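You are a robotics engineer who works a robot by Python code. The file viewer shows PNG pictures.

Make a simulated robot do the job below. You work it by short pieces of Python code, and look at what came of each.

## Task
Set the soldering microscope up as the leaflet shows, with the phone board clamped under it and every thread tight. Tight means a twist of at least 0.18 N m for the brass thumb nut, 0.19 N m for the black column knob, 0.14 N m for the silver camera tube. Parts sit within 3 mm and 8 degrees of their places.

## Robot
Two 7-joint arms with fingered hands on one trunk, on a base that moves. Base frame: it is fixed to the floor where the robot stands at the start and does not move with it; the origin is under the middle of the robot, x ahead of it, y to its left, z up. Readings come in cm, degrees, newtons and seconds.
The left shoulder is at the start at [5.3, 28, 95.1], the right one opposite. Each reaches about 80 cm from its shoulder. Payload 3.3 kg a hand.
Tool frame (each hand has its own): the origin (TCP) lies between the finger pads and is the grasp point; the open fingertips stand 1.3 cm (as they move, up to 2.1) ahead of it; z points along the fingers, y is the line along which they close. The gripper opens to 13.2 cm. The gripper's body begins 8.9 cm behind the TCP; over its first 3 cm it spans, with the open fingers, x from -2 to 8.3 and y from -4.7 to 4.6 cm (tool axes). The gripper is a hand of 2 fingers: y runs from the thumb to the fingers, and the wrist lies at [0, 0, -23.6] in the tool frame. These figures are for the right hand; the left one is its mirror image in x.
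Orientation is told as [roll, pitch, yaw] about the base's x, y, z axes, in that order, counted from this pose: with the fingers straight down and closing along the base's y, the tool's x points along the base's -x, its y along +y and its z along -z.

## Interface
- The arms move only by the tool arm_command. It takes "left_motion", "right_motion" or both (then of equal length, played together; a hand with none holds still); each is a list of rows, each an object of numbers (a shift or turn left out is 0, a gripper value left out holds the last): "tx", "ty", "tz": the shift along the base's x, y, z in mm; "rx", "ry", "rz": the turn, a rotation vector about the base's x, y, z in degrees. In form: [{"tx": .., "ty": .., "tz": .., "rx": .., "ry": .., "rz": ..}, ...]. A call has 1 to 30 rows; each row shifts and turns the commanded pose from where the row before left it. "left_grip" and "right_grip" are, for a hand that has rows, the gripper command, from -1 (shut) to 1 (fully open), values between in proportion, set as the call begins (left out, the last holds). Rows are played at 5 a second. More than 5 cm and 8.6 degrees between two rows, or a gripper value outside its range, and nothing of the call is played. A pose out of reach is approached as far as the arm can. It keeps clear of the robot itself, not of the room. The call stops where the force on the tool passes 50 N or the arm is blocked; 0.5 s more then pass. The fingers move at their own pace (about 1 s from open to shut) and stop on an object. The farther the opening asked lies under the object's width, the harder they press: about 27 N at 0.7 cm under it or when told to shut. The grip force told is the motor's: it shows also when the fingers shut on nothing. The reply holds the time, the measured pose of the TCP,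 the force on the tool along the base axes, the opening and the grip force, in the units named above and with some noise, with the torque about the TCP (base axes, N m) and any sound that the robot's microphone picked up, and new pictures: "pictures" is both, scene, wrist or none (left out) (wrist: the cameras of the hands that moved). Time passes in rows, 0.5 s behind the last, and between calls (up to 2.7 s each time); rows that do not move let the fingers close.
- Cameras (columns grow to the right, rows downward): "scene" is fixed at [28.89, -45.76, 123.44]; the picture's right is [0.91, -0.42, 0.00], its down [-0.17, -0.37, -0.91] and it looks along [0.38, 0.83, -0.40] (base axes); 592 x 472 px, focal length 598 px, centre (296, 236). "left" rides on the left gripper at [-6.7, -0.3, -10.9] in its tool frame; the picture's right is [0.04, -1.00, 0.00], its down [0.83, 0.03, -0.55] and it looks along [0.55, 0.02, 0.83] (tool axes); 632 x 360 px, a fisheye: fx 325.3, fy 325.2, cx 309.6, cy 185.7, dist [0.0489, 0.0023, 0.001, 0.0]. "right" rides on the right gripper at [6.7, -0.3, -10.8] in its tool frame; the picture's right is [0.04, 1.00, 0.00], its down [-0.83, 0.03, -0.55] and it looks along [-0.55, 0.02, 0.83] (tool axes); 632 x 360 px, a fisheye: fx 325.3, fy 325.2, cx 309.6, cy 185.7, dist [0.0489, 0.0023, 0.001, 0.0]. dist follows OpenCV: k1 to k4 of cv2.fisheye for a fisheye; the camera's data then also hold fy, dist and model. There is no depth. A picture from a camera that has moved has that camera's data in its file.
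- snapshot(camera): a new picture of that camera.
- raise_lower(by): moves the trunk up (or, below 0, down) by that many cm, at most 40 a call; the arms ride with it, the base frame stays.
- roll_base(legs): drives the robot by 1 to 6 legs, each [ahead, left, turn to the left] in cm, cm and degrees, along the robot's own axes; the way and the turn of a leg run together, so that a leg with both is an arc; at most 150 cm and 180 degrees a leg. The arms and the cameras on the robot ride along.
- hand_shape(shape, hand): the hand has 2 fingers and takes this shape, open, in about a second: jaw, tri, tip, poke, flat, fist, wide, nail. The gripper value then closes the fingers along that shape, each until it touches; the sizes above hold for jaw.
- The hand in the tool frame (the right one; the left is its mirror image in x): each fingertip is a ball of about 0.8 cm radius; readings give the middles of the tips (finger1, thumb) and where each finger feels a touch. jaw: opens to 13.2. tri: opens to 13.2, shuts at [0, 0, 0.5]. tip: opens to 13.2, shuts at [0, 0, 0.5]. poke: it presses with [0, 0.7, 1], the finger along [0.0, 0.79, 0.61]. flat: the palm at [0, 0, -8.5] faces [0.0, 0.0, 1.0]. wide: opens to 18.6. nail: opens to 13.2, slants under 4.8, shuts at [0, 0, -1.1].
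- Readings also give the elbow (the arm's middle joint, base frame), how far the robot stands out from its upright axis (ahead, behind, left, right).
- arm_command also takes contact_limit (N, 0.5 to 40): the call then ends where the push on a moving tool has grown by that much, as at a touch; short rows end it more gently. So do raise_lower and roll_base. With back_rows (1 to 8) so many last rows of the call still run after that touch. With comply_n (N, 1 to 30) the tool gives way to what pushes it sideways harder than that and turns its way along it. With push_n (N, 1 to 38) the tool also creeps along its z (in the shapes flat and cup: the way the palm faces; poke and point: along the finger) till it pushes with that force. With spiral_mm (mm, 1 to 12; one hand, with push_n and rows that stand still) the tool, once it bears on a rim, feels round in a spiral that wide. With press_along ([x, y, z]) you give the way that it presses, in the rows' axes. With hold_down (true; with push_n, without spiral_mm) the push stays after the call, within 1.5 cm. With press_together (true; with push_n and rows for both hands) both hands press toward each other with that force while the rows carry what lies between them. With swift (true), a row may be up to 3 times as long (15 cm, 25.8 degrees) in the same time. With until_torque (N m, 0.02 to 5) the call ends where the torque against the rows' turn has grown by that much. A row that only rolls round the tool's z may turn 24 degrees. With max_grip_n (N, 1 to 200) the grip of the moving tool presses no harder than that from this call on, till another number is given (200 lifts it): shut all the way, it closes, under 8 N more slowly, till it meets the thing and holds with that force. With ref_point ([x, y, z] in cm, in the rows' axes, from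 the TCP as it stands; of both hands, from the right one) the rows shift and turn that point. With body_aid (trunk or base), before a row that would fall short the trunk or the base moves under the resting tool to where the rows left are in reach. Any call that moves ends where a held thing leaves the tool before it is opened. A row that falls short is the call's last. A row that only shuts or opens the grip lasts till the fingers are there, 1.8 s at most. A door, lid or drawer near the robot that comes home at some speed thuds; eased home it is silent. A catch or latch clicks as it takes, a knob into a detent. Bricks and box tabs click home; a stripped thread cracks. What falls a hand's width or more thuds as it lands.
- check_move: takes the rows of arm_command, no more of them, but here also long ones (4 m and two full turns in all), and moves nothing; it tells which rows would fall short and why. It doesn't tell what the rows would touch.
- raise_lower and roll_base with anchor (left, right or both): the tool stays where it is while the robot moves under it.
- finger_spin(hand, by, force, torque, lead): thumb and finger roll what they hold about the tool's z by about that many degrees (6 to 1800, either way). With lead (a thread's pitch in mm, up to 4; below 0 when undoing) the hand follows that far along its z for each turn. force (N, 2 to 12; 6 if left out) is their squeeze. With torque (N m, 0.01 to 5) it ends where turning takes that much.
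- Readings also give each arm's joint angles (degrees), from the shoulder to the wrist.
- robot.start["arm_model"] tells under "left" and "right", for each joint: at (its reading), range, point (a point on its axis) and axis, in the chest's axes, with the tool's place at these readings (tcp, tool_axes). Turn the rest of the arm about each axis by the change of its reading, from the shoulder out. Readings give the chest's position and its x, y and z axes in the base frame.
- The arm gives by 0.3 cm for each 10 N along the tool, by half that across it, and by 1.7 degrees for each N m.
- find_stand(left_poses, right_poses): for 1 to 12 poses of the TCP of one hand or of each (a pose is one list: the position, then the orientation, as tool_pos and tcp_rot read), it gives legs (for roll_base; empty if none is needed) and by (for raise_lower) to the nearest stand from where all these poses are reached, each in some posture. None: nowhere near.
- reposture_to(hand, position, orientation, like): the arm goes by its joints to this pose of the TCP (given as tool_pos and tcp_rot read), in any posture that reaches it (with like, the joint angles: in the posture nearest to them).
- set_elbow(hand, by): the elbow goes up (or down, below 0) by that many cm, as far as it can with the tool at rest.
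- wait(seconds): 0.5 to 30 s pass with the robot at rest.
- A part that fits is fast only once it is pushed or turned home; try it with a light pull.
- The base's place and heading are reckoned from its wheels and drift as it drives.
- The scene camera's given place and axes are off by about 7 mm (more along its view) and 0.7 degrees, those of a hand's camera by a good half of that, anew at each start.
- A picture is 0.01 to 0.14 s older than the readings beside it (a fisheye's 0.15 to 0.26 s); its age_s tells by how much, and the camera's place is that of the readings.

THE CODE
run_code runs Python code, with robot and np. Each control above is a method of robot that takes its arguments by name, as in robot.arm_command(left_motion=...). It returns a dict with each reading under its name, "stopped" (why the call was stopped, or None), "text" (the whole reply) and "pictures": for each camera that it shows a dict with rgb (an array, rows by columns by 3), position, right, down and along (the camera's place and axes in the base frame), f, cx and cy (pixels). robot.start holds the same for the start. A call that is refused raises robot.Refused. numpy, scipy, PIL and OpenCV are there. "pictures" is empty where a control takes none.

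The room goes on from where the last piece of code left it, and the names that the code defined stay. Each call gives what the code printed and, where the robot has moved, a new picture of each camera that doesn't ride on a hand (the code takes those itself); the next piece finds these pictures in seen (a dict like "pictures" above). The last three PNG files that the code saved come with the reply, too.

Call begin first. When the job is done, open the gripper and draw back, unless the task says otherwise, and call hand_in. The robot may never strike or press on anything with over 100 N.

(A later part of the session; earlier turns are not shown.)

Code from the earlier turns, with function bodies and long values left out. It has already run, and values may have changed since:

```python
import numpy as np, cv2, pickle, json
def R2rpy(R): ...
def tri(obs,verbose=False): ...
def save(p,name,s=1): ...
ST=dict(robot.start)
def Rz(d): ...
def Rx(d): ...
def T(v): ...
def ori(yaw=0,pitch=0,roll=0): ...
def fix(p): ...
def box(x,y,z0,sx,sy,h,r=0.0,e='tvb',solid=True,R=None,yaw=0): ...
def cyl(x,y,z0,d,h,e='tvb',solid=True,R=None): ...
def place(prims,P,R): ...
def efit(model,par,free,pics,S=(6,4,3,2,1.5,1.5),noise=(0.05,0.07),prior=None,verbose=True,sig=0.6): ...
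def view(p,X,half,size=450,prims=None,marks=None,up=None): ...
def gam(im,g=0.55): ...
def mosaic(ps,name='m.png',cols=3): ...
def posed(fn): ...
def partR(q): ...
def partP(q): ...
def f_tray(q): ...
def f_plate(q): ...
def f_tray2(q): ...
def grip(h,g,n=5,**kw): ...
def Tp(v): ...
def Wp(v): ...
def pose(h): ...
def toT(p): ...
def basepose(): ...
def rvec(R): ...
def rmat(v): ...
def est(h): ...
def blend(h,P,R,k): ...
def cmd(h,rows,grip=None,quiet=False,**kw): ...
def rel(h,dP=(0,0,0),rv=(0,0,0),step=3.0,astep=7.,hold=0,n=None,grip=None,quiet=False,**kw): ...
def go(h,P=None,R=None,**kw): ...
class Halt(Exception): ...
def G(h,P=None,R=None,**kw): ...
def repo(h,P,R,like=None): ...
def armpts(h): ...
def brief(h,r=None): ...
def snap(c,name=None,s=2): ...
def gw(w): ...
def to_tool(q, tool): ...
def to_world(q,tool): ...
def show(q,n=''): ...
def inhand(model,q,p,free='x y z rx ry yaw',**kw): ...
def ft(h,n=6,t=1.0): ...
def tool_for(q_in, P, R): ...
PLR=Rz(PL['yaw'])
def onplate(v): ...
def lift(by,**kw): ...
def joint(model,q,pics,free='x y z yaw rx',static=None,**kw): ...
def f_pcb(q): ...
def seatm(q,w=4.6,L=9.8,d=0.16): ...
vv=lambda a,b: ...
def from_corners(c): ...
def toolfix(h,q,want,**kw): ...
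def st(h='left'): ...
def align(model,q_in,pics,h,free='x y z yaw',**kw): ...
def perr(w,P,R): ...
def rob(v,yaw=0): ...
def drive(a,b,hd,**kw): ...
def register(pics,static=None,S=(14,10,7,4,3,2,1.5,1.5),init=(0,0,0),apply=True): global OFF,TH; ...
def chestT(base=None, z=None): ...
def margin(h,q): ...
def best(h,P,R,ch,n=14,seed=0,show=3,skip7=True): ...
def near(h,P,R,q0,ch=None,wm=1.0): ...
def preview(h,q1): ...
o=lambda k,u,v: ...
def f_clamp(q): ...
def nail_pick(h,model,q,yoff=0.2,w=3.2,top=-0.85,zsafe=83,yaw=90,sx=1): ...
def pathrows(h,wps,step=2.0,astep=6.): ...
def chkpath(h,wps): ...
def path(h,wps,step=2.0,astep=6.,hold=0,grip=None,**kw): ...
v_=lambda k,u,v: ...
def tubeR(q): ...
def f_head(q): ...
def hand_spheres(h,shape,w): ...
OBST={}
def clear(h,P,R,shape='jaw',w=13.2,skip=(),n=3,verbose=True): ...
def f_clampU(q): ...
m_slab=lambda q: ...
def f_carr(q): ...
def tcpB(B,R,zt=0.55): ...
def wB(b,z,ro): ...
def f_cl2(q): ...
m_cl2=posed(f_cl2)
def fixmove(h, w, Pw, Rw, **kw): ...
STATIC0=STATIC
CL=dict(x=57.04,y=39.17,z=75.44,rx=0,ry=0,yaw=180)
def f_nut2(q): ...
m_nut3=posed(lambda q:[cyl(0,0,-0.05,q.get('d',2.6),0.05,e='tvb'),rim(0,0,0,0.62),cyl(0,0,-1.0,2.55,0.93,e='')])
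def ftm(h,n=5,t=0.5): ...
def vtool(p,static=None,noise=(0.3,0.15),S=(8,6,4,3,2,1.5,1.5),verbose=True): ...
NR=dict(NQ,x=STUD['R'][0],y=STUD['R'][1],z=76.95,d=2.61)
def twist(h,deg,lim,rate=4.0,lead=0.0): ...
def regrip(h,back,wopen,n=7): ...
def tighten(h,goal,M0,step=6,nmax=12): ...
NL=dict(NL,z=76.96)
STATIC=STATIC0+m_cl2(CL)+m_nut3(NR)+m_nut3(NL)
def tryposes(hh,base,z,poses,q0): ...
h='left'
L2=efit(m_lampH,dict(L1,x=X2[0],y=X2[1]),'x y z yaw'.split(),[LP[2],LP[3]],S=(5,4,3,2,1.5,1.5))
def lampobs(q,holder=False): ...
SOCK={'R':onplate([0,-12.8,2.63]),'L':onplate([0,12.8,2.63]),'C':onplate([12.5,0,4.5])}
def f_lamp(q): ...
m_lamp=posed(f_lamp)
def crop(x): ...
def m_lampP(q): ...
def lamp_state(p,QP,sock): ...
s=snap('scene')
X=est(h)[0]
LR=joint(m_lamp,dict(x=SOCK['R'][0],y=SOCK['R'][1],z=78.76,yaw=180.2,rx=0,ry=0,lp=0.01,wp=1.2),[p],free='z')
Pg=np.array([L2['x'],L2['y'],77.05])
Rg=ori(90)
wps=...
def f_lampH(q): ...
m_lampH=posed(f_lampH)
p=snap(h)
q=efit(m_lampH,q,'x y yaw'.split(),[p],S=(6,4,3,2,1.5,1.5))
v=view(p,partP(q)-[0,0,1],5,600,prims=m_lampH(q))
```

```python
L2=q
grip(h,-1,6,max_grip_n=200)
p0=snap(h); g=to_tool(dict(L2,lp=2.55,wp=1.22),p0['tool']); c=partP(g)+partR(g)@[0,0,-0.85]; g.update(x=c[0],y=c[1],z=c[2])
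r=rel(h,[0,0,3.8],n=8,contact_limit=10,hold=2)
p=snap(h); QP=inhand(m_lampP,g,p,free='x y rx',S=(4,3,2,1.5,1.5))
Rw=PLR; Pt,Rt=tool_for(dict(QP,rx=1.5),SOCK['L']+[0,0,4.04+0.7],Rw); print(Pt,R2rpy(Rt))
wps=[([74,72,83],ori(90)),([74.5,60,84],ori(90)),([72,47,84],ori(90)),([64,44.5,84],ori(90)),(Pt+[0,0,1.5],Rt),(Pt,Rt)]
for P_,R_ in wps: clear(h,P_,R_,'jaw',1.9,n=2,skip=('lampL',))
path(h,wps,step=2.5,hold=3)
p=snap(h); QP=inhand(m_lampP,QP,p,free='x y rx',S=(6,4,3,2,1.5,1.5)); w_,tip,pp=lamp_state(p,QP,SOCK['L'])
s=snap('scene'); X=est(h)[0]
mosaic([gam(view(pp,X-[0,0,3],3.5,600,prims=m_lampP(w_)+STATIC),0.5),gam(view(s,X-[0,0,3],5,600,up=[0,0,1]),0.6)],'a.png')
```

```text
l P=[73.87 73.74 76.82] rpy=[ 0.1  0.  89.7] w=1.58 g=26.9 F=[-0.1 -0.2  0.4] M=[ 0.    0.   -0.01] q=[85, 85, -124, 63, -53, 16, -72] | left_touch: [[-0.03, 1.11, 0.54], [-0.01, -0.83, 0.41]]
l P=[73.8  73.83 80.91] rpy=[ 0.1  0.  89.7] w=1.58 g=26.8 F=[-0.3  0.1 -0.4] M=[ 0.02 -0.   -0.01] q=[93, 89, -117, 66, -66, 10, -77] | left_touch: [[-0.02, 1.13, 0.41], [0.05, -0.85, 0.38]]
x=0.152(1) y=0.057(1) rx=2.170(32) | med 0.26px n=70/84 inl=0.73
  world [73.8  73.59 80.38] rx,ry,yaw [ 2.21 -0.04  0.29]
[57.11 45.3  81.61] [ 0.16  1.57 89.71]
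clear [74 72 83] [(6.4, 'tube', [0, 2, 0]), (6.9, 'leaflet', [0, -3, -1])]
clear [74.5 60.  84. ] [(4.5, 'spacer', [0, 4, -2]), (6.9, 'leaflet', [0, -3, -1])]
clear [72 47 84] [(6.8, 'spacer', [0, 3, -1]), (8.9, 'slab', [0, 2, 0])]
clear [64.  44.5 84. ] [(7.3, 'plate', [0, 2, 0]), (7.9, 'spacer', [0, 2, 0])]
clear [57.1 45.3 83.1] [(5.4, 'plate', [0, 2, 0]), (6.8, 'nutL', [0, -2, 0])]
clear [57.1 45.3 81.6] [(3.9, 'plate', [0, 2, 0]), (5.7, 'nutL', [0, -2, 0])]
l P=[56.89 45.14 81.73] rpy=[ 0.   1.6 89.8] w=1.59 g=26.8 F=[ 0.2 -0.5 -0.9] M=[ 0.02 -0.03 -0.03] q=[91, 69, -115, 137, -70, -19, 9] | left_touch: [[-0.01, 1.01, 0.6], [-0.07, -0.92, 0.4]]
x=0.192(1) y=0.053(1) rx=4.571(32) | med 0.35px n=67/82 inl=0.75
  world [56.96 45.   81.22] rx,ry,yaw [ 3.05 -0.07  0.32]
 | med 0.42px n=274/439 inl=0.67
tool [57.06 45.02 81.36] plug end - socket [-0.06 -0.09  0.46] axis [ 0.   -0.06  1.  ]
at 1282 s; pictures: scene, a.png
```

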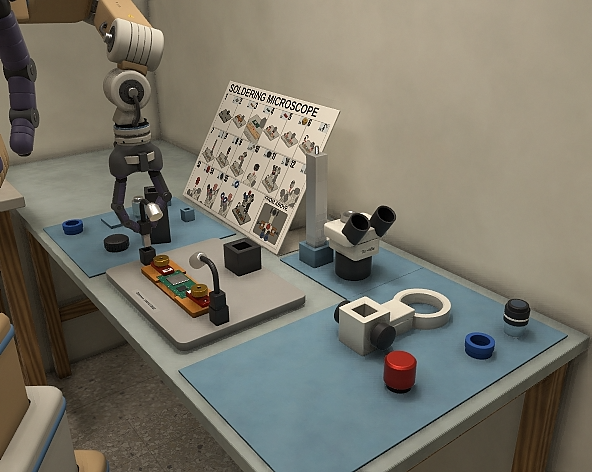

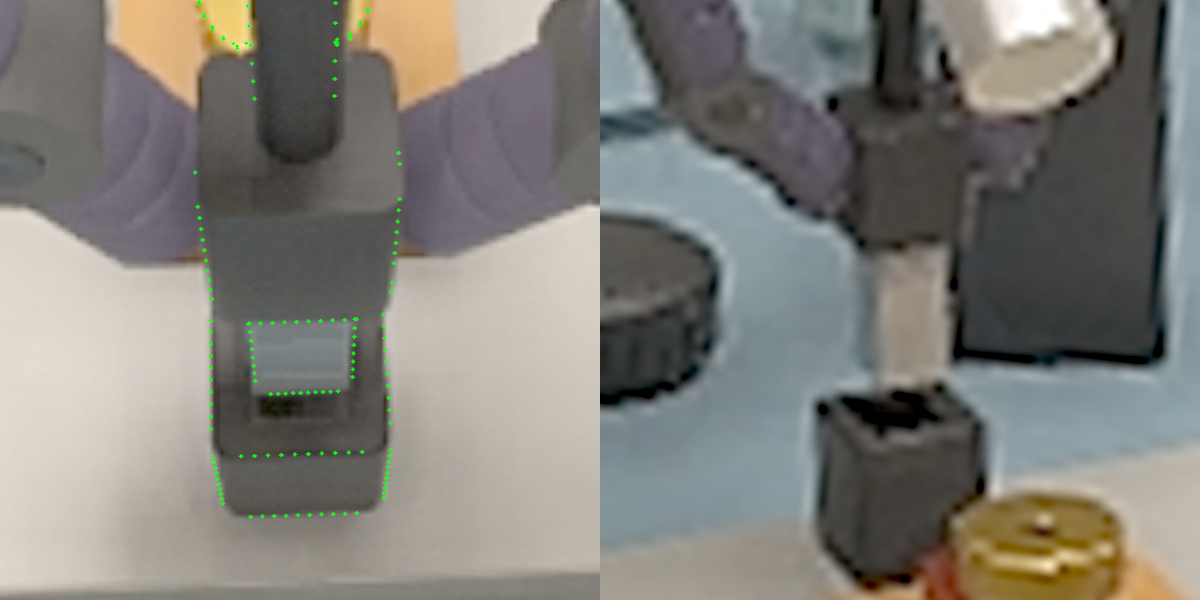

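```python
fixmove(h,w_,SOCK['L']+[0,0,4.04+0.3],Rw@Rx(0.8),n=2,hold=3)
p=snap(h); QP=inhand(m_lampP,QP,p,free='x y rx',S=(3,2,1.5,1.5)); w_,tip,pp=lamp_state(p,QP,SOCK['L'])
d=SOCK['L']-tip; d[2]=0
if abs(QP['rx']-4.5)>2: d[1]=0
r=rel(h,np.clip(d,-0.15,0.15),n=1,hold=1,quiet=True)
r=rel(h,[0,0,-1.2],n=8,contact_limit=3)
if not r['stopped']:
    r=rel(h,n=1,hold=2,quiet=True); F=T(r['left_mean force']); print(F)
    rel(h,np.r_[np.clip(F[:2]*0.04,-0.1,0.1),0],n=1,quiet=True)
    r=rel(h,[0,0,-2.0],n=12,contact_limit=5)
p=snap(h); s=snap('scene'); X=est(h)[0]
mosaic([gam(view(p,X-[0,0,2.5],3.5,600),0.5),gam(view(s,X-[0,0,2],4,600,up=[0,0,1]),0.6)],'a.png')
```

```text
l P=[57.16 45.45 81.56] rpy=[ 0.   4.  89.6] w=1.59 g=27.1 F=[ 0.  -0.3 -0.6] M=[ 0.02 -0.   -0.01] q=[90, 73, -115, 137, -67, -19, 3] | left_touch: [[0.02, 1.09, 0.48], [0.07, -0.88, 0.45]]
x=0.184(1) y=0.066(1) rx=4.619(31) | med 0.34px n=63/83 inl=0.75
  world [57.03 45.27 81.1 ] rx,ry,yaw [ 0.68 -0.15  0.07]
 | med 0.35px n=260/437 inl=0.75
tool [57.21 45.43 81.49] plug end - socket [0.09 0.13 0.58] axis [-0.   -0.01  1.  ]
l P=[57.1  45.33 80.22] rpy=[ 0.1  4.  89.6] w=1.53 g=27.3 F=[-1.3 -0.4 -1.2] M=[-0.03  0.07  0.02] q=[88, 72, -116, 135, -65, -21, 2] | left_touch: [[0.0, 1.11, 0.49], [-0.02, -0.93, 0.44]]
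[-1.33 -0.49 -0.28]
l P=[57.09 45.45 78.38] rpy=[ 0.   3.9 89.6] w=1.57 g=26.9 F=[-0.8 -0.8  2.6] M=[-0.03  0.04 -0.01] q=[84, 71, -117, 132, -60, -24, -2] | left_touch: [[0.0, 1.05, 0.47], [-0.07, -0.9, 0.42]]
at 1289 s; pictures: scene, a.png
```

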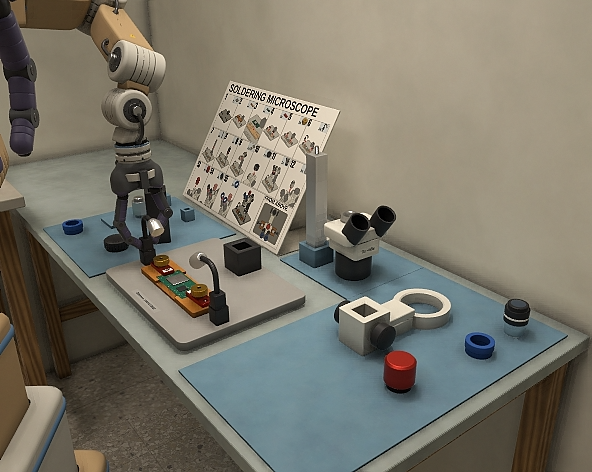

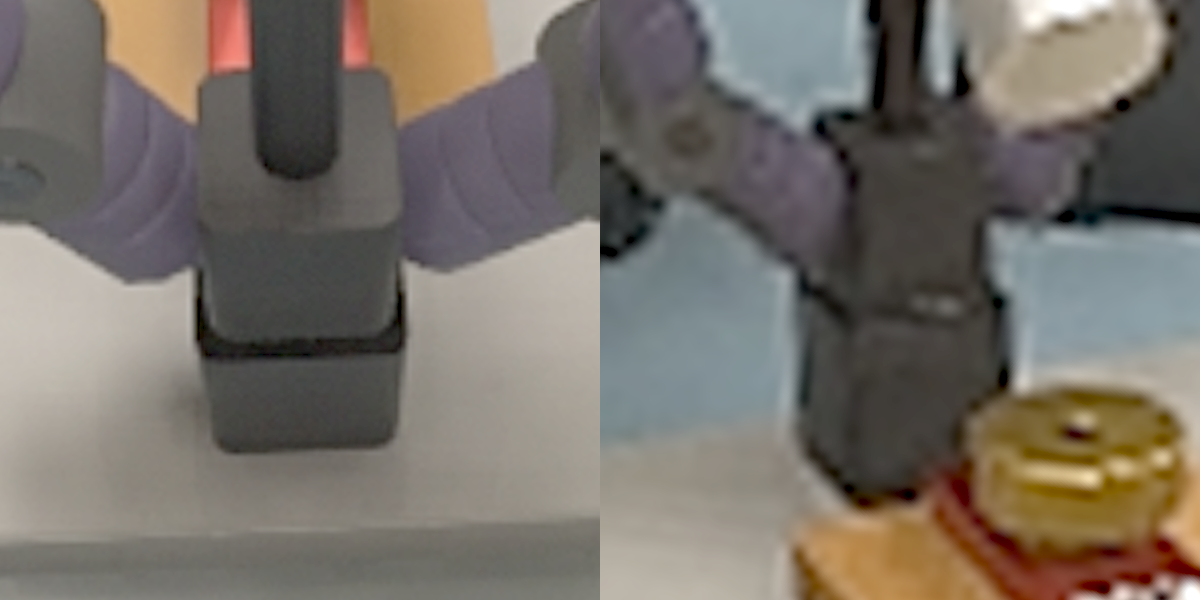

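```python
r=rel(h,n=4,push_n=8)
rel(h,[0,0,0.2],n=1,quiet=True)
grip(h,gw(3.6),4,quiet=True)
p=snap(h)
LL=joint(m_lamp,dict(x=SOCK['L'][0],y=SOCK['L'][1],z=78.76,yaw=0.2,rx=0,ry=0,lp=0.01,wp=1.2),[p],free='z')
OBST['lampL']=lampobs(LL)
G(h,[57.5,45.2,88],ori(90),step=2.5)
wps=[([64,42,92],ori(110)),([72,34,97],ori(170)),([78,29,100],ori(180)),([83.3,29,101],ori(135)),([83.3,28.2,100],ori(90)),([83.3,28.2,92],ori(90)),([83.3,28.2,99],ori(90)),([69.6,32.4,99],ori(90)),([69.6,32.4,93],ori(90))]
for P_,R_ in wps: clear(h,P_,R_,'jaw',3.6,n=2)
chkpath(h,wps)
```

```text
l P=[57.09 45.41 78.34] rpy=[ 0.   3.9 89.6] w=1.6 g=27.5 F=[ 0.  -0.3  5.2] M=[0.04 0.04 0.02] q=[84, 71, -117, 131, -60, -24, -2] | left_touch: [[-0.05, 1.05, 0.34], [0.07, -0.86, 0.38]]
z=78.784(2) | med 0.33px n=340/519 inl=0.76
l P=[57.26 45.24 88.02] rpy=[-0.1  0.2 89.6] w=3.74 g=0.0 F=[-0.5 -0.1 -0.7] M=[ 0.02 -0.   -0.02] q=[106, 69, -114, 144, -80, -5, 17]
clear [64 42 92] [(7.2, 'lampL', [0, 3, 0]), (12.5, 'spacer', [0, -3, 0])]
clear [72 34 97] [(9.8, 'column', [0, 3, 0]), (17.4, 'leaflet', [0, -3, 0])]
clear [ 78  29 100] [(4.8, 'column', [0, 3, 0]), (14.5, 'leaflet', [0, -3, 0])]
clear [ 83.3  29.  101. ] [(4.1, 'column', [0, 3, 0]), (8.8, 'leaflet', [0, -4, -1])]
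clear [ 83.3  28.2 100. ] [(3.3, 'column', [0, 3, 0]), (9.4, 'leaflet', [0, -4, -1])]
clear [83.3 28.2 92. ] [(0.5, 'column', [0, 3, 0]), (6.9, 'leaflet', [0, -4, -1])]
clear [83.3 28.2 99. ] [(2.3, 'column', [0, 3, 0]), (9.0, 'leaflet', [0, -4, -1])]
clear [69.6 32.4 99. ] [(8.9, 'column', [0, -4, -1]), (16.8, 'lampL', [0, 3, 0])]
clear [69.6 32.4 93. ] [(6.8, 'column', [0, -5, -5]), (12.4, 'lampL', [0, 3, 0])]
left hand would fall short: row 12, 13, 14, 15, 16, 17, 18, 19, 20, 21 (row 12: joint 3 at its end (1 is at the shoulder); short by 0.5 cm and 3.0 degrees; another posture of the arm reaches the last pose; with body_aid the robot looks for a place from which the rows are in reach)
left fingertips at the last pose, as now bent (base frame): [[58.1, 46.8, 92.5], [63.3, 48.0, 92.5]]
at 1294 s; pictures: scene
```

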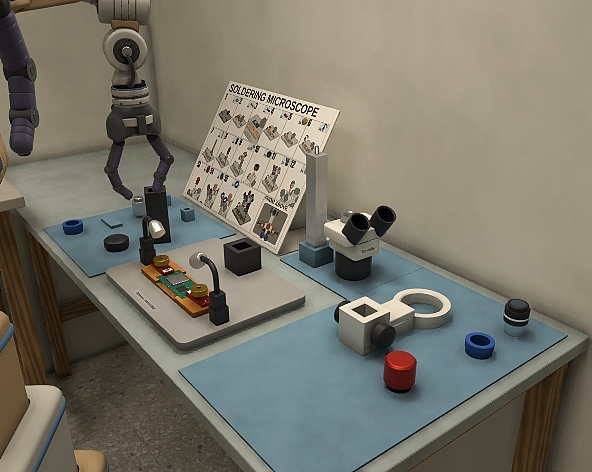

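```python
G(h,[66,40,89],ori(120),step=3)
lift(12)
wps=[([72,34,99],ori(170)),([78,29,100],ori(180)),([83.3,29,101],ori(135)),([83.3,28.2,100],ori(90)),([83.3,28.2,92],ori(90)),([83.3,28.2,99],ori(90)),([69.6,32.4,99],ori(90)),([69.6,32.4,93],ori(90))]
chkpath(h,wps)
```

```text
l P=[66.01 40.05 89.09] rpy=[  0.2  -0.1 119.8] w=3.74 g=0.1 F=[-0.4  0.6  1. ] M=[-0.02 -0.01 -0.02] q=[110, 58, -118, 118, -74, 3, 32]
l P=[ 66.03  39.92 100.97] rpy=[  0.3  -0.1 119.8] w=3.74 g=0.0 F=[-0.4  0.1 -0.2] M=[-0.02 -0.01 -0.02] q=[97, 59, -101, 116, -84, 1, 31]
r P=[ 27.63  -6.29 124.04] rpy=[  0.1   0.1 -35. ] w=3.87 g=0.0 F=[0.2 0.1 0.5] M=[-0.01 -0.01 -0.01] q=[142, 36, -98, 125, -84, 47, 90]
chest [ 18.43  28.   132.4 ] [-60.8, 15.3]
left hand would fall short: row 13, 14, 15, 16, 17 (row 13: joint 3 at its end (1 is at the shoulder); short by 0.3 cm and 12.0 degrees; another posture of the arm reaches the last pose; with body_aid the robot looks for a place from which the rows are in reach)
left fingertips at the last pose, as now bent (base frame): [[58.1, 46.8, 92.5], [63.2, 48.0, 92.6]]
at 1297 s; pictures: scene
```

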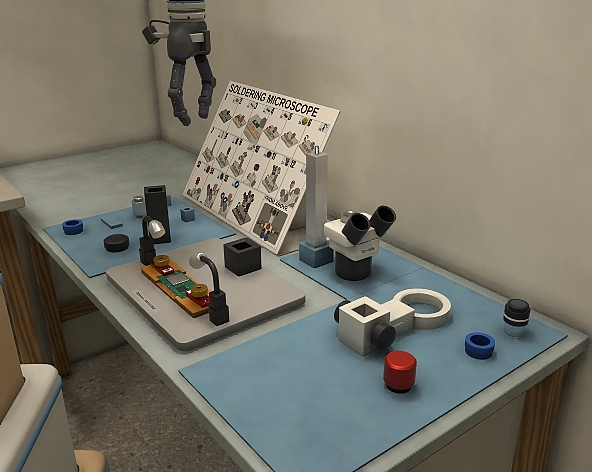

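```python
ps=[('top',[83.3,28.2,100],ori(90),0),('grasp',[83.3,28.2,92],ori(90),0),('s_hi',[69.6,32.4,99],ori(90),0),('s_lo',[69.6,32.4,93],ori(90),0),('spacer',[64.7,56.2,82],ori(90),-30)]
for base in ([23,26,-34],[24,27,-34]):
    tryposes('left',base,132,ps,[80,40,-110,70,-60,0,0])
drive(23.5,26.5,-34.5)
chkpath(h,wps[1:])
```

```text
top [ 102   27 -125   60  -68   23  -22] 0.01 | grasp [  87   25 -117   49  -66   16  -28] 0.01 | s_hi [ 107   45 -121  113  -67    3   10] 0.01 | s_lo [  94   44 -117  106  -65   -5    5] 0.01 | spacer [ 22  82 -71 108 -44 -20 -41] 0.0 | 
top [ 102   27 -124   63  -68   22  -19] 0.01 | grasp [  88   25 -117   52  -66   15  -25] 0.01 | s_hi [ 107   43 -121  114  -67    3   13] 0.01 | s_lo [  94   42 -117  108  -65   -5    8] 0.01 | spacer [ 23  82 -71 110 -45 -22 -39] 0.0 | 
l P=[ 71.57  37.89 100.91] rpy=[  0.3  -0.1 119.7] w=3.74 g=0.0 F=[-0.2  0.3  0.5] M=[0. 0. 0.] q=[97, 59, -101, 116, -84, 1, 31]
r P=[ 33.08  -8.16 124.07] rpy=[  0.    0.1 -35. ] w=3.87 g=0.0 F=[ 0.4  0.  -0.3] M=[-0.02 -0.01  0.01] q=[142, 36, -98, 125, -84, 47, 90]
base [ 23.26  26.61 -34.46] [38.3, 30.6, 58.3, 48.8]
every row is in reach
left fingertips at the last pose, as now bent (base frame): [[58.0, 46.9, 92.6], [63.1, 48.1, 92.6]]
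at 1299 s; pictures: scene
```

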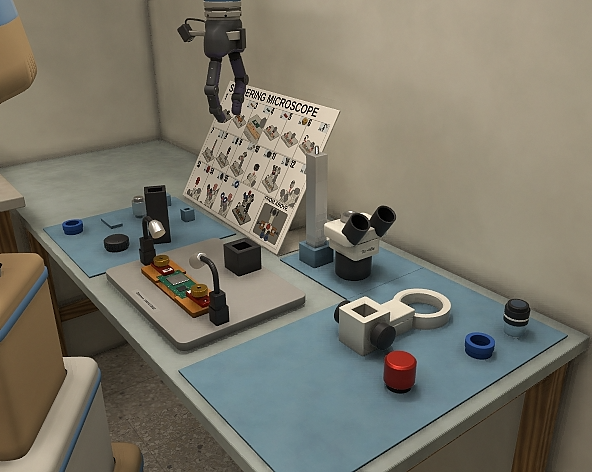

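```python
STATIC=STATIC0+m_cl2(CL)+m_nut3(NR)+m_nut3(NL)
for LLq in (LL,LR): STATIC=STATIC+[dict(x,e='') for x in lampobs(LLq)]
pics=[]
for P_,R_ in (([67,36,90],ori(120)),([66,32,89],ori(180)),([68,28,88],ori(90))):
    clear(h,P_,R_,'jaw',3.7,n=1); G(h,P_,R_,hold=3,step=3.5,quiet=True); pics.append(snap(h))
register(pics)
CP=[]
for P_,R_ in (([75,29,93],ori(180,-15)),([80,29,100],ori(180)),([83.3,29,100],ori(135)),([83.3,28.2,99.5],ori(90))):
    clear(h,P_,R_,'jaw',3.7,n=1); G(h,P_,R_,hold=3,step=3.5,quiet=True); CP.append(snap(h))
brief(h)
mosaic([gam(view(x,[83.3,28.2,91],7,520,up=[0,0,1]),0.7) for x in CP],'a.png',2)
save(gam(view(CP[0],[83.3,28.2,85],13,(600,900),up=[0,0,1]),0.7),'b.png')
```

```text
clear [67 36 90] [(8.0, 'lampL', [0, 3, 0])]
clear [66 32 89] [(8.2, 'lampR', [0, 3, 0])]
clear [68 28 88] [(6.6, 'lampR', [0, 4, -1])]
x=-0.050(3) y=-0.001(3) z=-0.002(2) yaw=0.090(5) | med 0.30px n=728/763 inl=0.82
TH 13.34729644034213 OFF [-0.28  0.31  0.  ] base [ 23.29  26.66 -34.55]
clear [75 29 93] [(6.0, 'column', [0, 3, 0])]
clear [ 80  29 100] [(3.6, 'column', [0, 3, 0])]
clear [ 83.3  29.  100. ] [(3.1, 'column', [0, 3, 0])]
clear [83.3 28.2 99.5] [(2.8, 'column', [0, 3, 0])]
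l P=[83.38 28.27 99.49] rpy=[ 0.1  0.  90.2] w=3.74 g=0.1 F=[ 0.4  0.3 -0.9] M=[0.01 0.02 0.02] q=[102, 28, -128, 64, -64, 23, -17]
at 1316 s; pictures: scene, a.png, b.png
```

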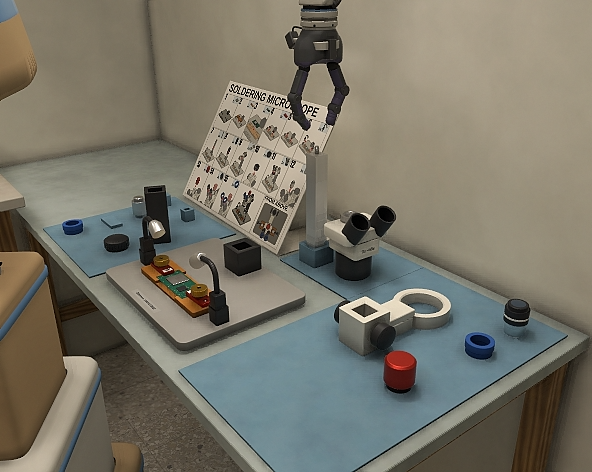

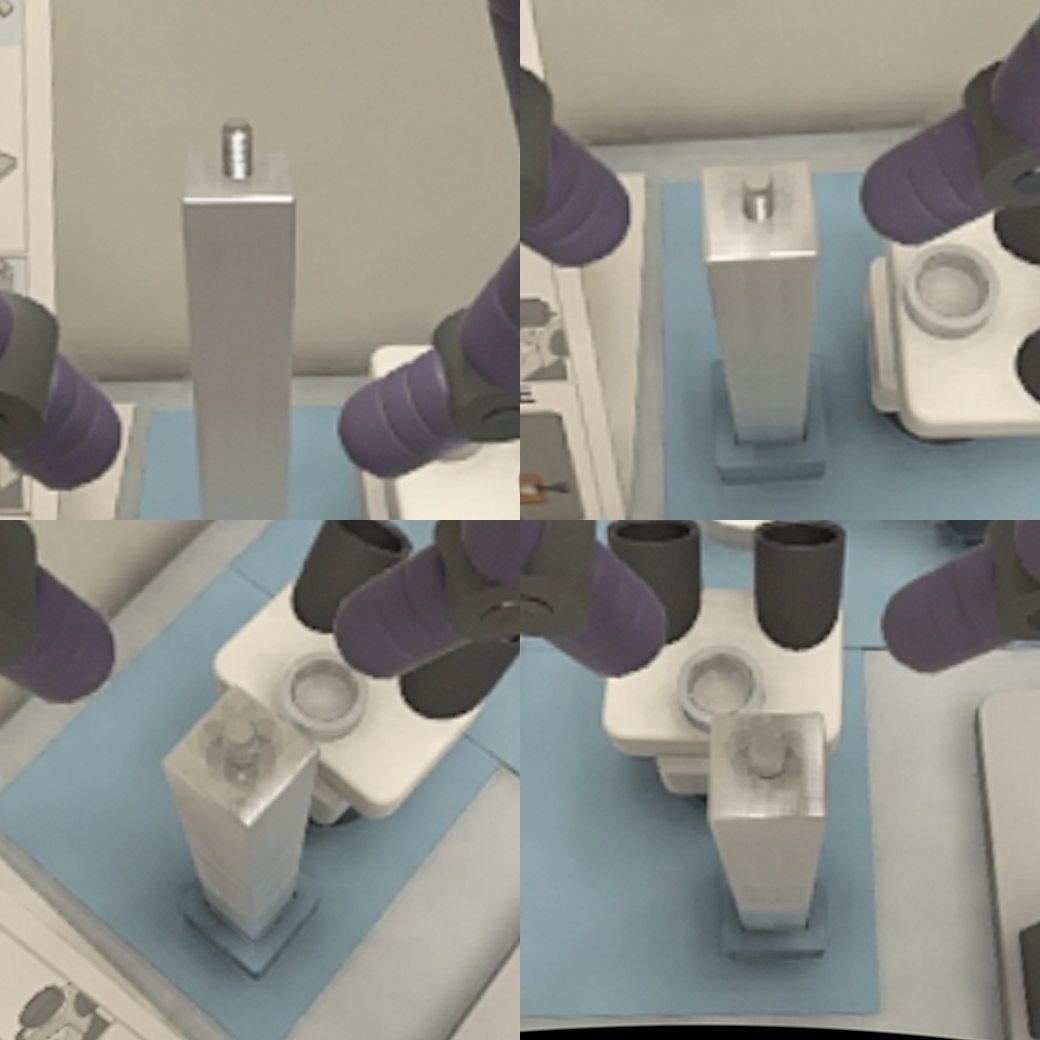

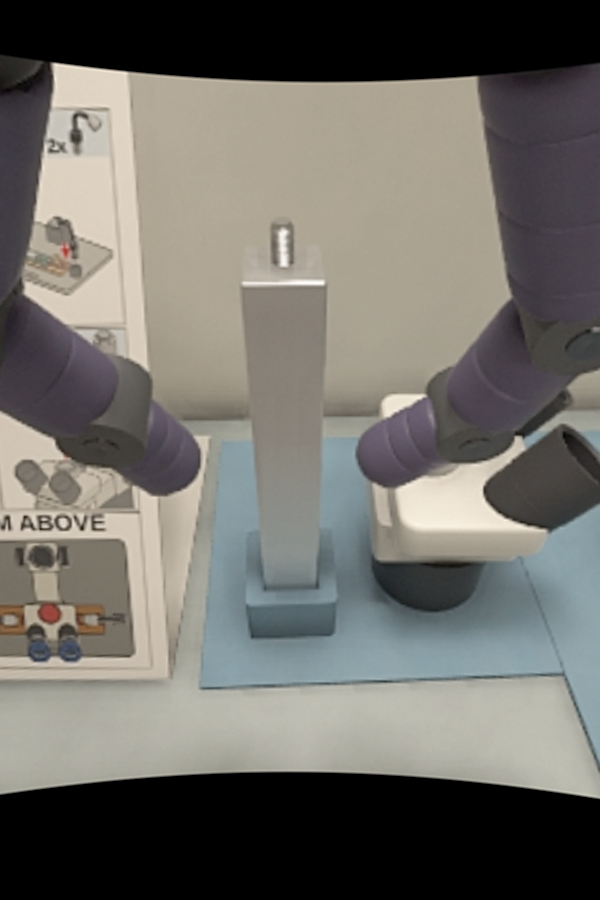

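```python
vs=[view(x,[83.3,28.2,91],7,520,up=[0,0,1]) for x in CP]
A=tri([(vs[0],(183,202)),(vs[1],(705-520,259))],True); B=tri([(vs[0],(295,201)),(vs[1],(818-520,254))],True)
S_=tri([(vs[0],(237,123)),(vs[1],(758-520,182)),(vs[2],(238,730-520)),(vs[3],(768-520,745-520))],True)
def f_col(q): return [box(0,0,-q['L'],q['w'],q['w'],q['L'],0.1,e='tvb' if q.get('free') else 'tv'),cyl(0,0,0,q['ds'],q['hs'],e='v')]
def m_colH(q): return posed(f_col)(q)+place([box(0,0,72.4,q['wh'],q['wh'],q['hh'],0.15,e='tvb')],[q['hx'],q['hy'],0],Rz(q['yaw']))
m_col=posed(f_col)
g=dict(x=S_[0],y=S_[1],z=A[2],yaw=0,rx=0,ry=0,L=21.4,w=2.6,ds=0.75,hs=S_[2]-A[2],wh=4.4,hh=3.0,hx=S_[0],hy=S_[1])
CO=efit(m_colH,g,'x y z yaw rx ry w ds wh hh hx hy'.split(),CP,S=(7,5,4,3,2,1.5,1.5))
mosaic([gam(view(x,[83.3,28.2,89],9,520,up=[0,0,1],prims=m_colH(CO)),0.7) for x in CO['_pics']],'a.png',2)
```

```text
[82.31 30.07 93.31] [[0.8, -0.0], [-0.8, 0.1]]
[82.27 27.36 93.31] [[0.7, -0.0], [-0.7, 0.0]]
[83.52 28.7  94.81] [[2.0, 0.7], [-0.7, -2.6], [-0.5, 1.6], [1.5, 0.1]]
x=83.575(3) y=28.695(3) z=93.346(4) yaw=0.217(26) rx=0.009(8) ry=0.298(10) w=2.705(1) ds=0.748(1) wh=4.775(2) hh=3.592(5) hx=83.533(3) hy=28.672(3) | med 0.23px n=510/556 inl=0.87
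at 1316 s; pictures: a.png
```

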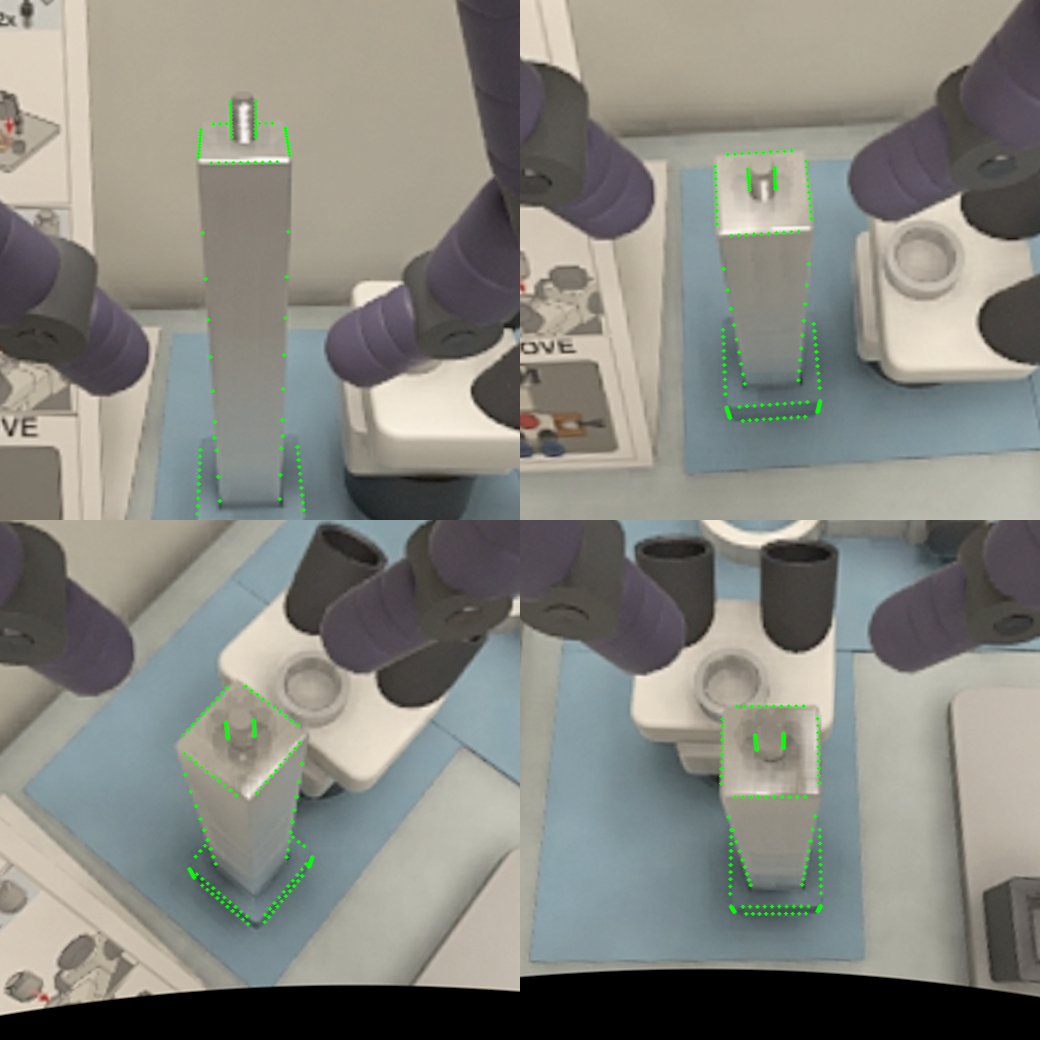

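```python
CO=dict(CO,L=CO['z']-72.4,hs=1.5); CO.pop('_pics',None)
OBST['column']=m_colH(CO)
Pg=np.array([CO['x']-0.02,CO['y'],89.0]); Rg=ori(90.2)
for dz in (0,3,6): clear(h,Pg+[0,0,dz],Rg,'jaw',4.2)
grip(h,gw(4.2),2,quiet=True)
G(h,Pg+[0,0,7.5],Rg,quiet=True,hold=1)
G(h,Pg,Rg,step=1.5,hold=3,contact_limit=4)
p=snap(h); q=efit(m_colH,CO,'x y yaw hx hy'.split(),[p],S=(7,5,4,3,2,1.5,1.5))
c=partP(q)+partR(q)@[0,0,-4.85]; print(p['tool'][1].T@(c-p['tool'][0]), ST['left_fingertips'])
v=view(p,[83.5,28.7,85],10,700,prims=m_colH(q)); save(gam(v,0.7),'a.png')
```

```text
clear [83.6 28.7 89. ] [(0.7, 'column', [0, 3, 0]), (5.7, 'leaflet', [0, -4, -1]), (6.4, 'head', [0, -3, 0])]
clear [83.6 28.7 92. ] [(0.7, 'column', [0, -3, 0]), (6.2, 'leaflet', [0, -4, -1]), (8.7, 'head', [0, -3, 0])]
clear [83.6 28.7 95. ] [(1.1, 'column', [0, -3, 0]), (7.0, 'leaflet', [0, -4, -1]), (10.3, 'wall', [0, -5, -5])]
l P=[83.54 28.59 88.96] rpy=[-0.2  0.2 90.2] w=4.27 g=0.1 F=[ 0.   0.4 -0.2] M=[ 0.01 -0.02 -0.04] q=[87, 25, -127, 53, -56, 20, -20]
x=83.527(5) y=28.784(5) yaw=0.149(38) hx=83.525(6) hy=28.694(6) | med 0.42px n=109/134 inl=0.68
[-0.15  0.05  0.52] [[-0.03, 2.92, 0.5], [-0.02, -2.87, 0.51]]
at 1321 s; pictures: scene, a.png
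```

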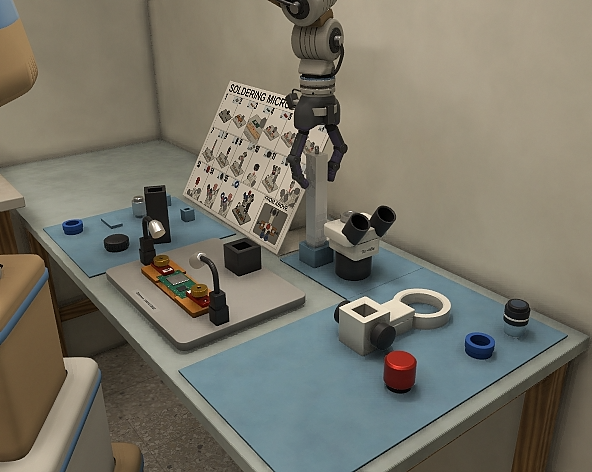

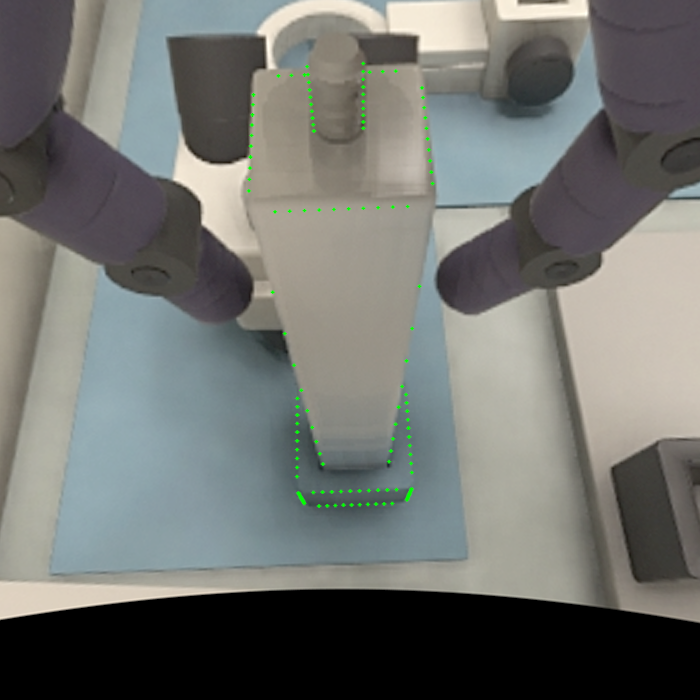

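```python
q=efit(m_colH,dict(CO,z=CO['z']+0.1),'x y z yaw hx hy'.split(),[p],S=(9,7,5,4,3,2,1.5,1.5))
c=partP(q)+partR(q)@[0,0,-4.85]; e=p['tool'][1].T@(c-p['tool'][0]); print(e)
v=view(p,[83.5,28.7,85],10,700,prims=m_colH(q)); save(gam(v,0.7),'a.png')
```

```text
x=83.526(5) y=28.842(5) z=93.531(5) yaw=-0.037(38) hx=83.501(6) hy=28.662(6) | med 0.43px n=108/134 inl=0.73
[-0.21  0.05  0.34]
at 1321 s; pictures: a.png
```

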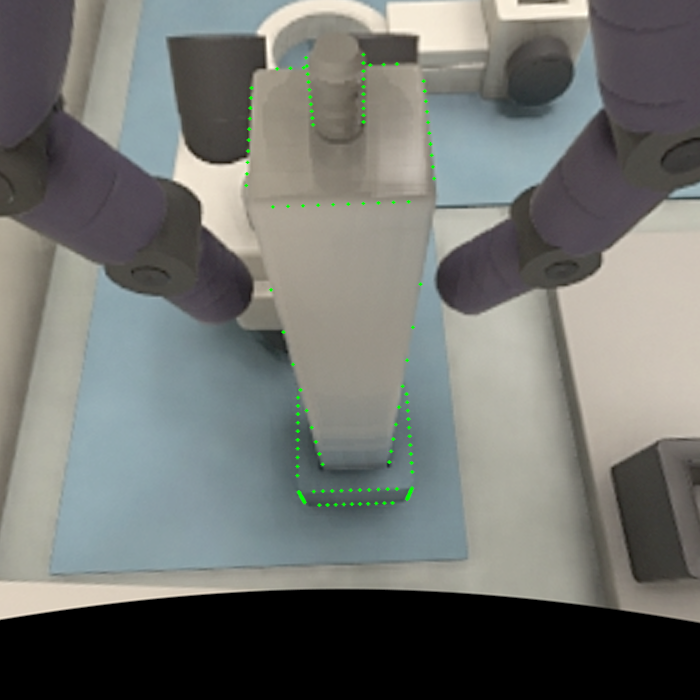

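```python
rel(h,[-0.04,0.07,0],n=1,hold=2,quiet=True)
F0,M0,_=ftm(h,2)
grip(h,-1,6,max_grip_n=200); print(ST['left_fingertips'])
p0=snap(h)
r=rel(h,[0,0,4.6],n=12,contact_limit=20,hold=2)
F,M,_=ftm(h,3); print('load',F-F0,M-M0)
p=snap(h); s=snap('scene')
def m_colP(q):  # origin at the pinch point
    return place(place(f_col(dict(q,free=1)),[0,0,q['zt']],np.eye(3)),partP(q),partR(q))
g=to_tool(dict(CO,x=p0['tool'][0][0],y=p0['tool'][0][1],z=p0['tool'][0][2]-0.45,rx=0,ry=0),p0['tool']); g['zt']=93.35-(p0['tool'][0][2]-0.45)
QP=inhand(m_colP,g,p,free='x y rx ry yaw',S=(7,5,4,3,2,1.5,1.5))
w_=to_world(QP,p['tool']); X=est(h)[0]
mosaic([gam(view(p,X-[0,0,6],9,600,prims=m_colP(w_)),0.7),gam(view(s,X-[0,0,8],14,600,up=[0,0,1]),0.7)],'a.png')
```

```text
l P=[83.4  28.61 89.  ] rpy=[-0.1  0.2 90.2] w=2.43 g=27.3 F=[-0.  -0.1 -0.1] M=[-0.02 -0.03  0.  ] q=[87, 25, -127, 54, -56, 19, -20] | left_touch: [[0.05, 1.55, 0.53], [0.01, -1.35, 0.38]]
[[-0.03, 2.04, 0.42], [0.05, -1.78, 0.43]]
l P=[83.44 28.79 93.68] rpy=[-0.2  0.2 90.2] w=2.39 g=27.2 F=[-0.4  0.4 -3.7] M=[-0.03  0.01  0.02] q=[94, 28, -125, 61, -61, 18, -19] | left_touch: [[-0.08, 1.47, 0.47], [-0.02, -1.25, 0.38]]
load [ 0.19 -0.22 -3.97] [-0.01  0.02 -0.01]
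x=-0.070(1) y=0.079(1) rx=-0.365(6) ry=-0.656(8) yaw=-0.248(57) | med 0.56px n=80/83 inl=0.60
  world [83.38 28.79 93.18] rx,ry,yaw [-0.37 -0.73 -0.04]
at 1330 s; pictures: scene, a.png
```

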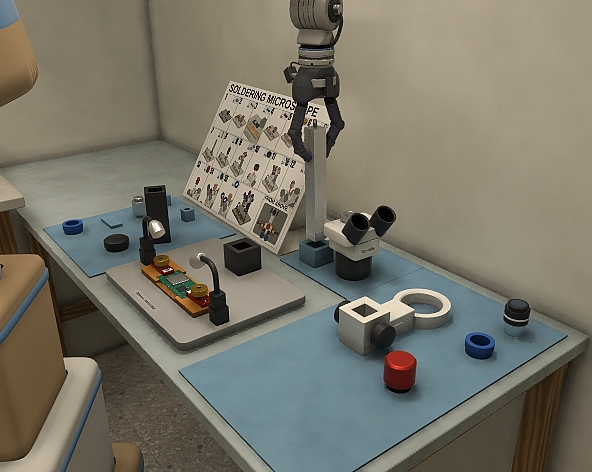

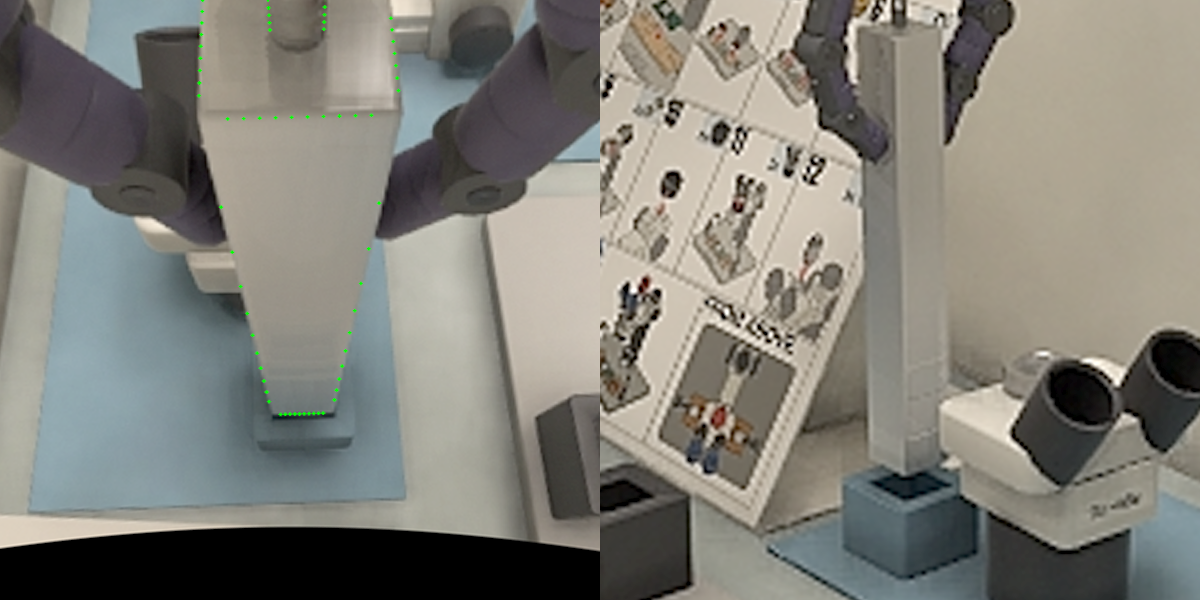

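```python
Lb=QP['L']-QP['zt']; print(Lb)
Pt,Rt=tool_for(QP,SOCK['C']+[0,0,Lb+0.6],PLR); print(Pt,R2rpy(Rt))
P_=est(h)[0]
path(h,[([P_[0],P_[1],Pt[2]+0.8],est(h)[1]),(Pt+[0,0,0.8],Rt),(Pt,Rt)],step=1.5,hold=3)
def part_state(p,model,QP,end,target,static=None):
    Pv,Rv,pp=vtool(p,list(static or STATIC)+[dict(x,e='') for x in model(to_world(QP,p['tool']))])
    w=to_world(QP,(Pv,Rv)); tip=partP(w)+partR(w)@np.asarray(end,float)
    print('tool',Pv,'(read',p['tool'][0],') end - target',tip-target,'axis',partR(w)[:,2].round(3),'yaw',round(float(np.degrees(np.arctan2(partR(w)[1,0],partR(w)[0,0]))),2)); return w,tip,pp
p=snap(h); QP=inhand(m_colP,QP,p,free='x y rx ry yaw',S=(5,4,3,2,1.5,1.5))
w_,tip,pp=part_state(p,m_colP,QP,[0,0,-Lb],SOCK['C'])
s=snap('scene')
mosaic([gam(view(pp,SOCK['C'],5,600,prims=m_colP(w_)+STATIC),0.6),gam(view(s,SOCK['C'],5,600,up=[0,0,1]),0.6)],'a.png')
```

```text
16.05927532511737
[69.69 32.32 95.4 ] [ 0.59 -0.19 90.44]
l P=[69.63 32.16 95.32] rpy=[ 0.3 -0.4 90.3] w=2.39 g=27.4 F=[-0.2 -0.  -4. ] M=[ 0.04 -0.01 -0.01] q=[98, 44, -117, 110, -68, -2, 9] | left_touch: [[0.01, 1.57, 0.51], [0.02, -1.32, 0.43]]
x=-0.095(1) y=0.100(1) rx=-0.747(6) ry=-0.625(8) yaw=0.423(54) | med 0.35px n=77/83 inl=0.65
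  world [69.58 32.34 94.93] rx,ry,yaw [-0.27 -0.11  0.82]
 | med 0.28px n=417/447 inl=0.84
tool [69.78 32.34 95.48] (read [69.7  32.19 95.37] ) end - target [ 0.1  -0.06  0.68] axis [-0.    0.01  1.  ] yaw 0.64
at 1334 s; pictures: scene, a.png
```

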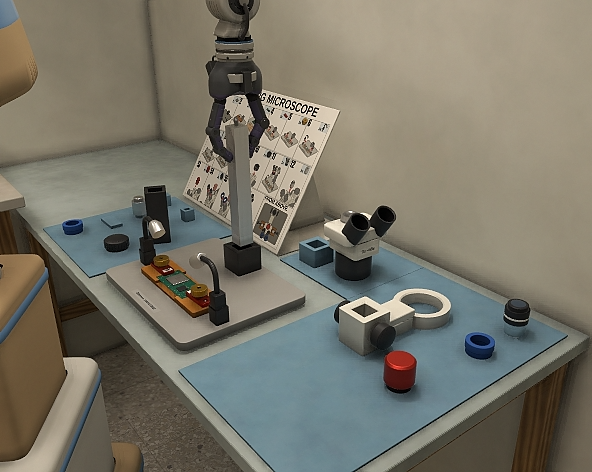

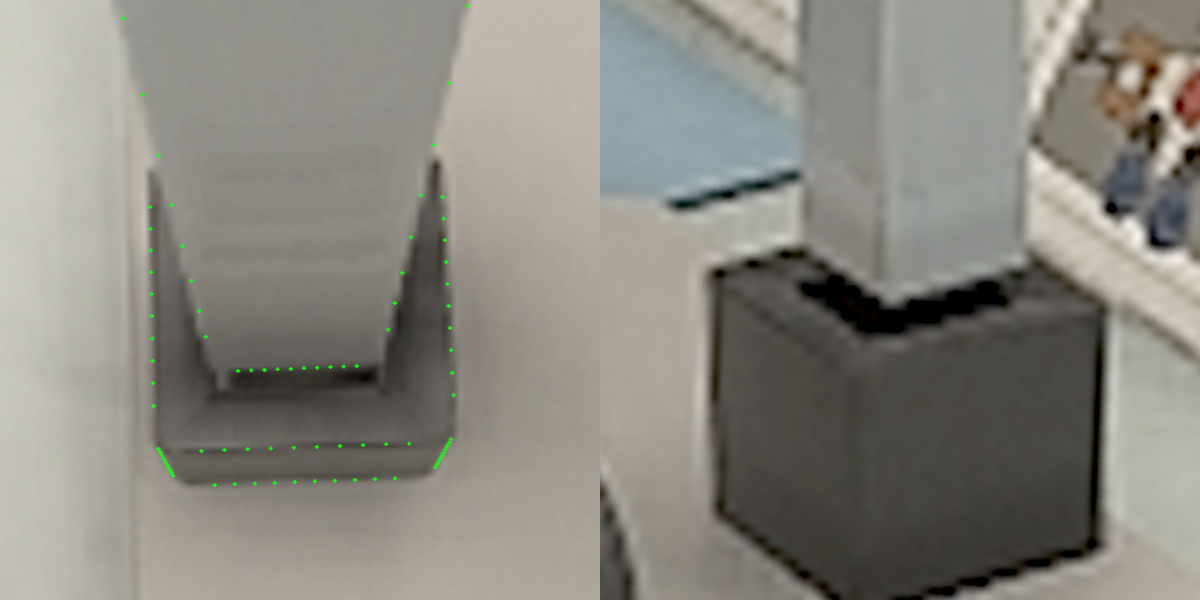

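```python
fixmove(h,w_,SOCK['C']+[0,0,Lb+0.5],PLR,n=2,hold=2)
r=rel(h,[0,0,-1.8],n=9,contact_limit=3)
r2=rel(h,n=1,hold=2)
if not r['stopped']:
    r=rel(h,[0,0,-3.6],n=14,contact_limit=5)
p=snap(h); s=snap('scene')
mosaic([gam(view(p,SOCK['C'],5,600),0.6),gam(view(s,SOCK['C']+[0,0,7],12,600,up=[0,0,1]),0.6)],'a.png')
```

```text
l P=[69.74 32.13 95.06] rpy=[ 0.8 -0.7 90.2] w=2.39 g=27.3 F=[ 0.1 -0.1 -4.1] M=[-0.01 -0.01  0.02] q=[97, 43, -117, 109, -68, -2, 9] | left_touch: [[-0.04, 1.49, 0.46], [-0.01, -1.27, 0.4]]
l P=[69.71 32.34 93.25] rpy=[ 0.8 -0.7 90.2] w=2.39 g=26.7 F=[-0.5  1.2 -3.2] M=[-0.01  0.    0.04] q=[94, 43, -118, 107, -66, -4, 7] | left_touch: [[-0.03, 1.52, 0.42], [-0.02, -1.32, 0.4]]
l P=[69.7  32.31 93.28] rpy=[ 0.8 -0.7 90.2] w=2.39 g=27.2 F=[-0.2  0.1 -4.3] M=[-0.01  0.02  0.03] q=[94, 43, -118, 107, -66, -4, 7] | left_touch: [[0.07, 1.51, 0.42], [0.03, -1.37, 0.35]]
l P=[69.55 32.11 90.34] rpy=[ 0.8 -0.7 90.2] w=2.4 g=27.3 F=[ 1.2  0.3 -2.9] M=[ 0.   -0.03 -0.03] q=[89, 41, -119, 103, -62, -6, 5] STOP:stopped in row 14 (left hand): the force on the tool changed by as much as was asked; the commanded pose now lies on the row's line, as far along as the tool got | left_touch: [[0.05, 1.53, 0.5], [-0.07, -1.31, 0.4]] / stopped in row 14 (left hand): the force on the tool changed by as much as was asked; the commanded pose now lies on the row's line, as far along as the tool got
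at 1342 s; pictures: scene, a.png
```

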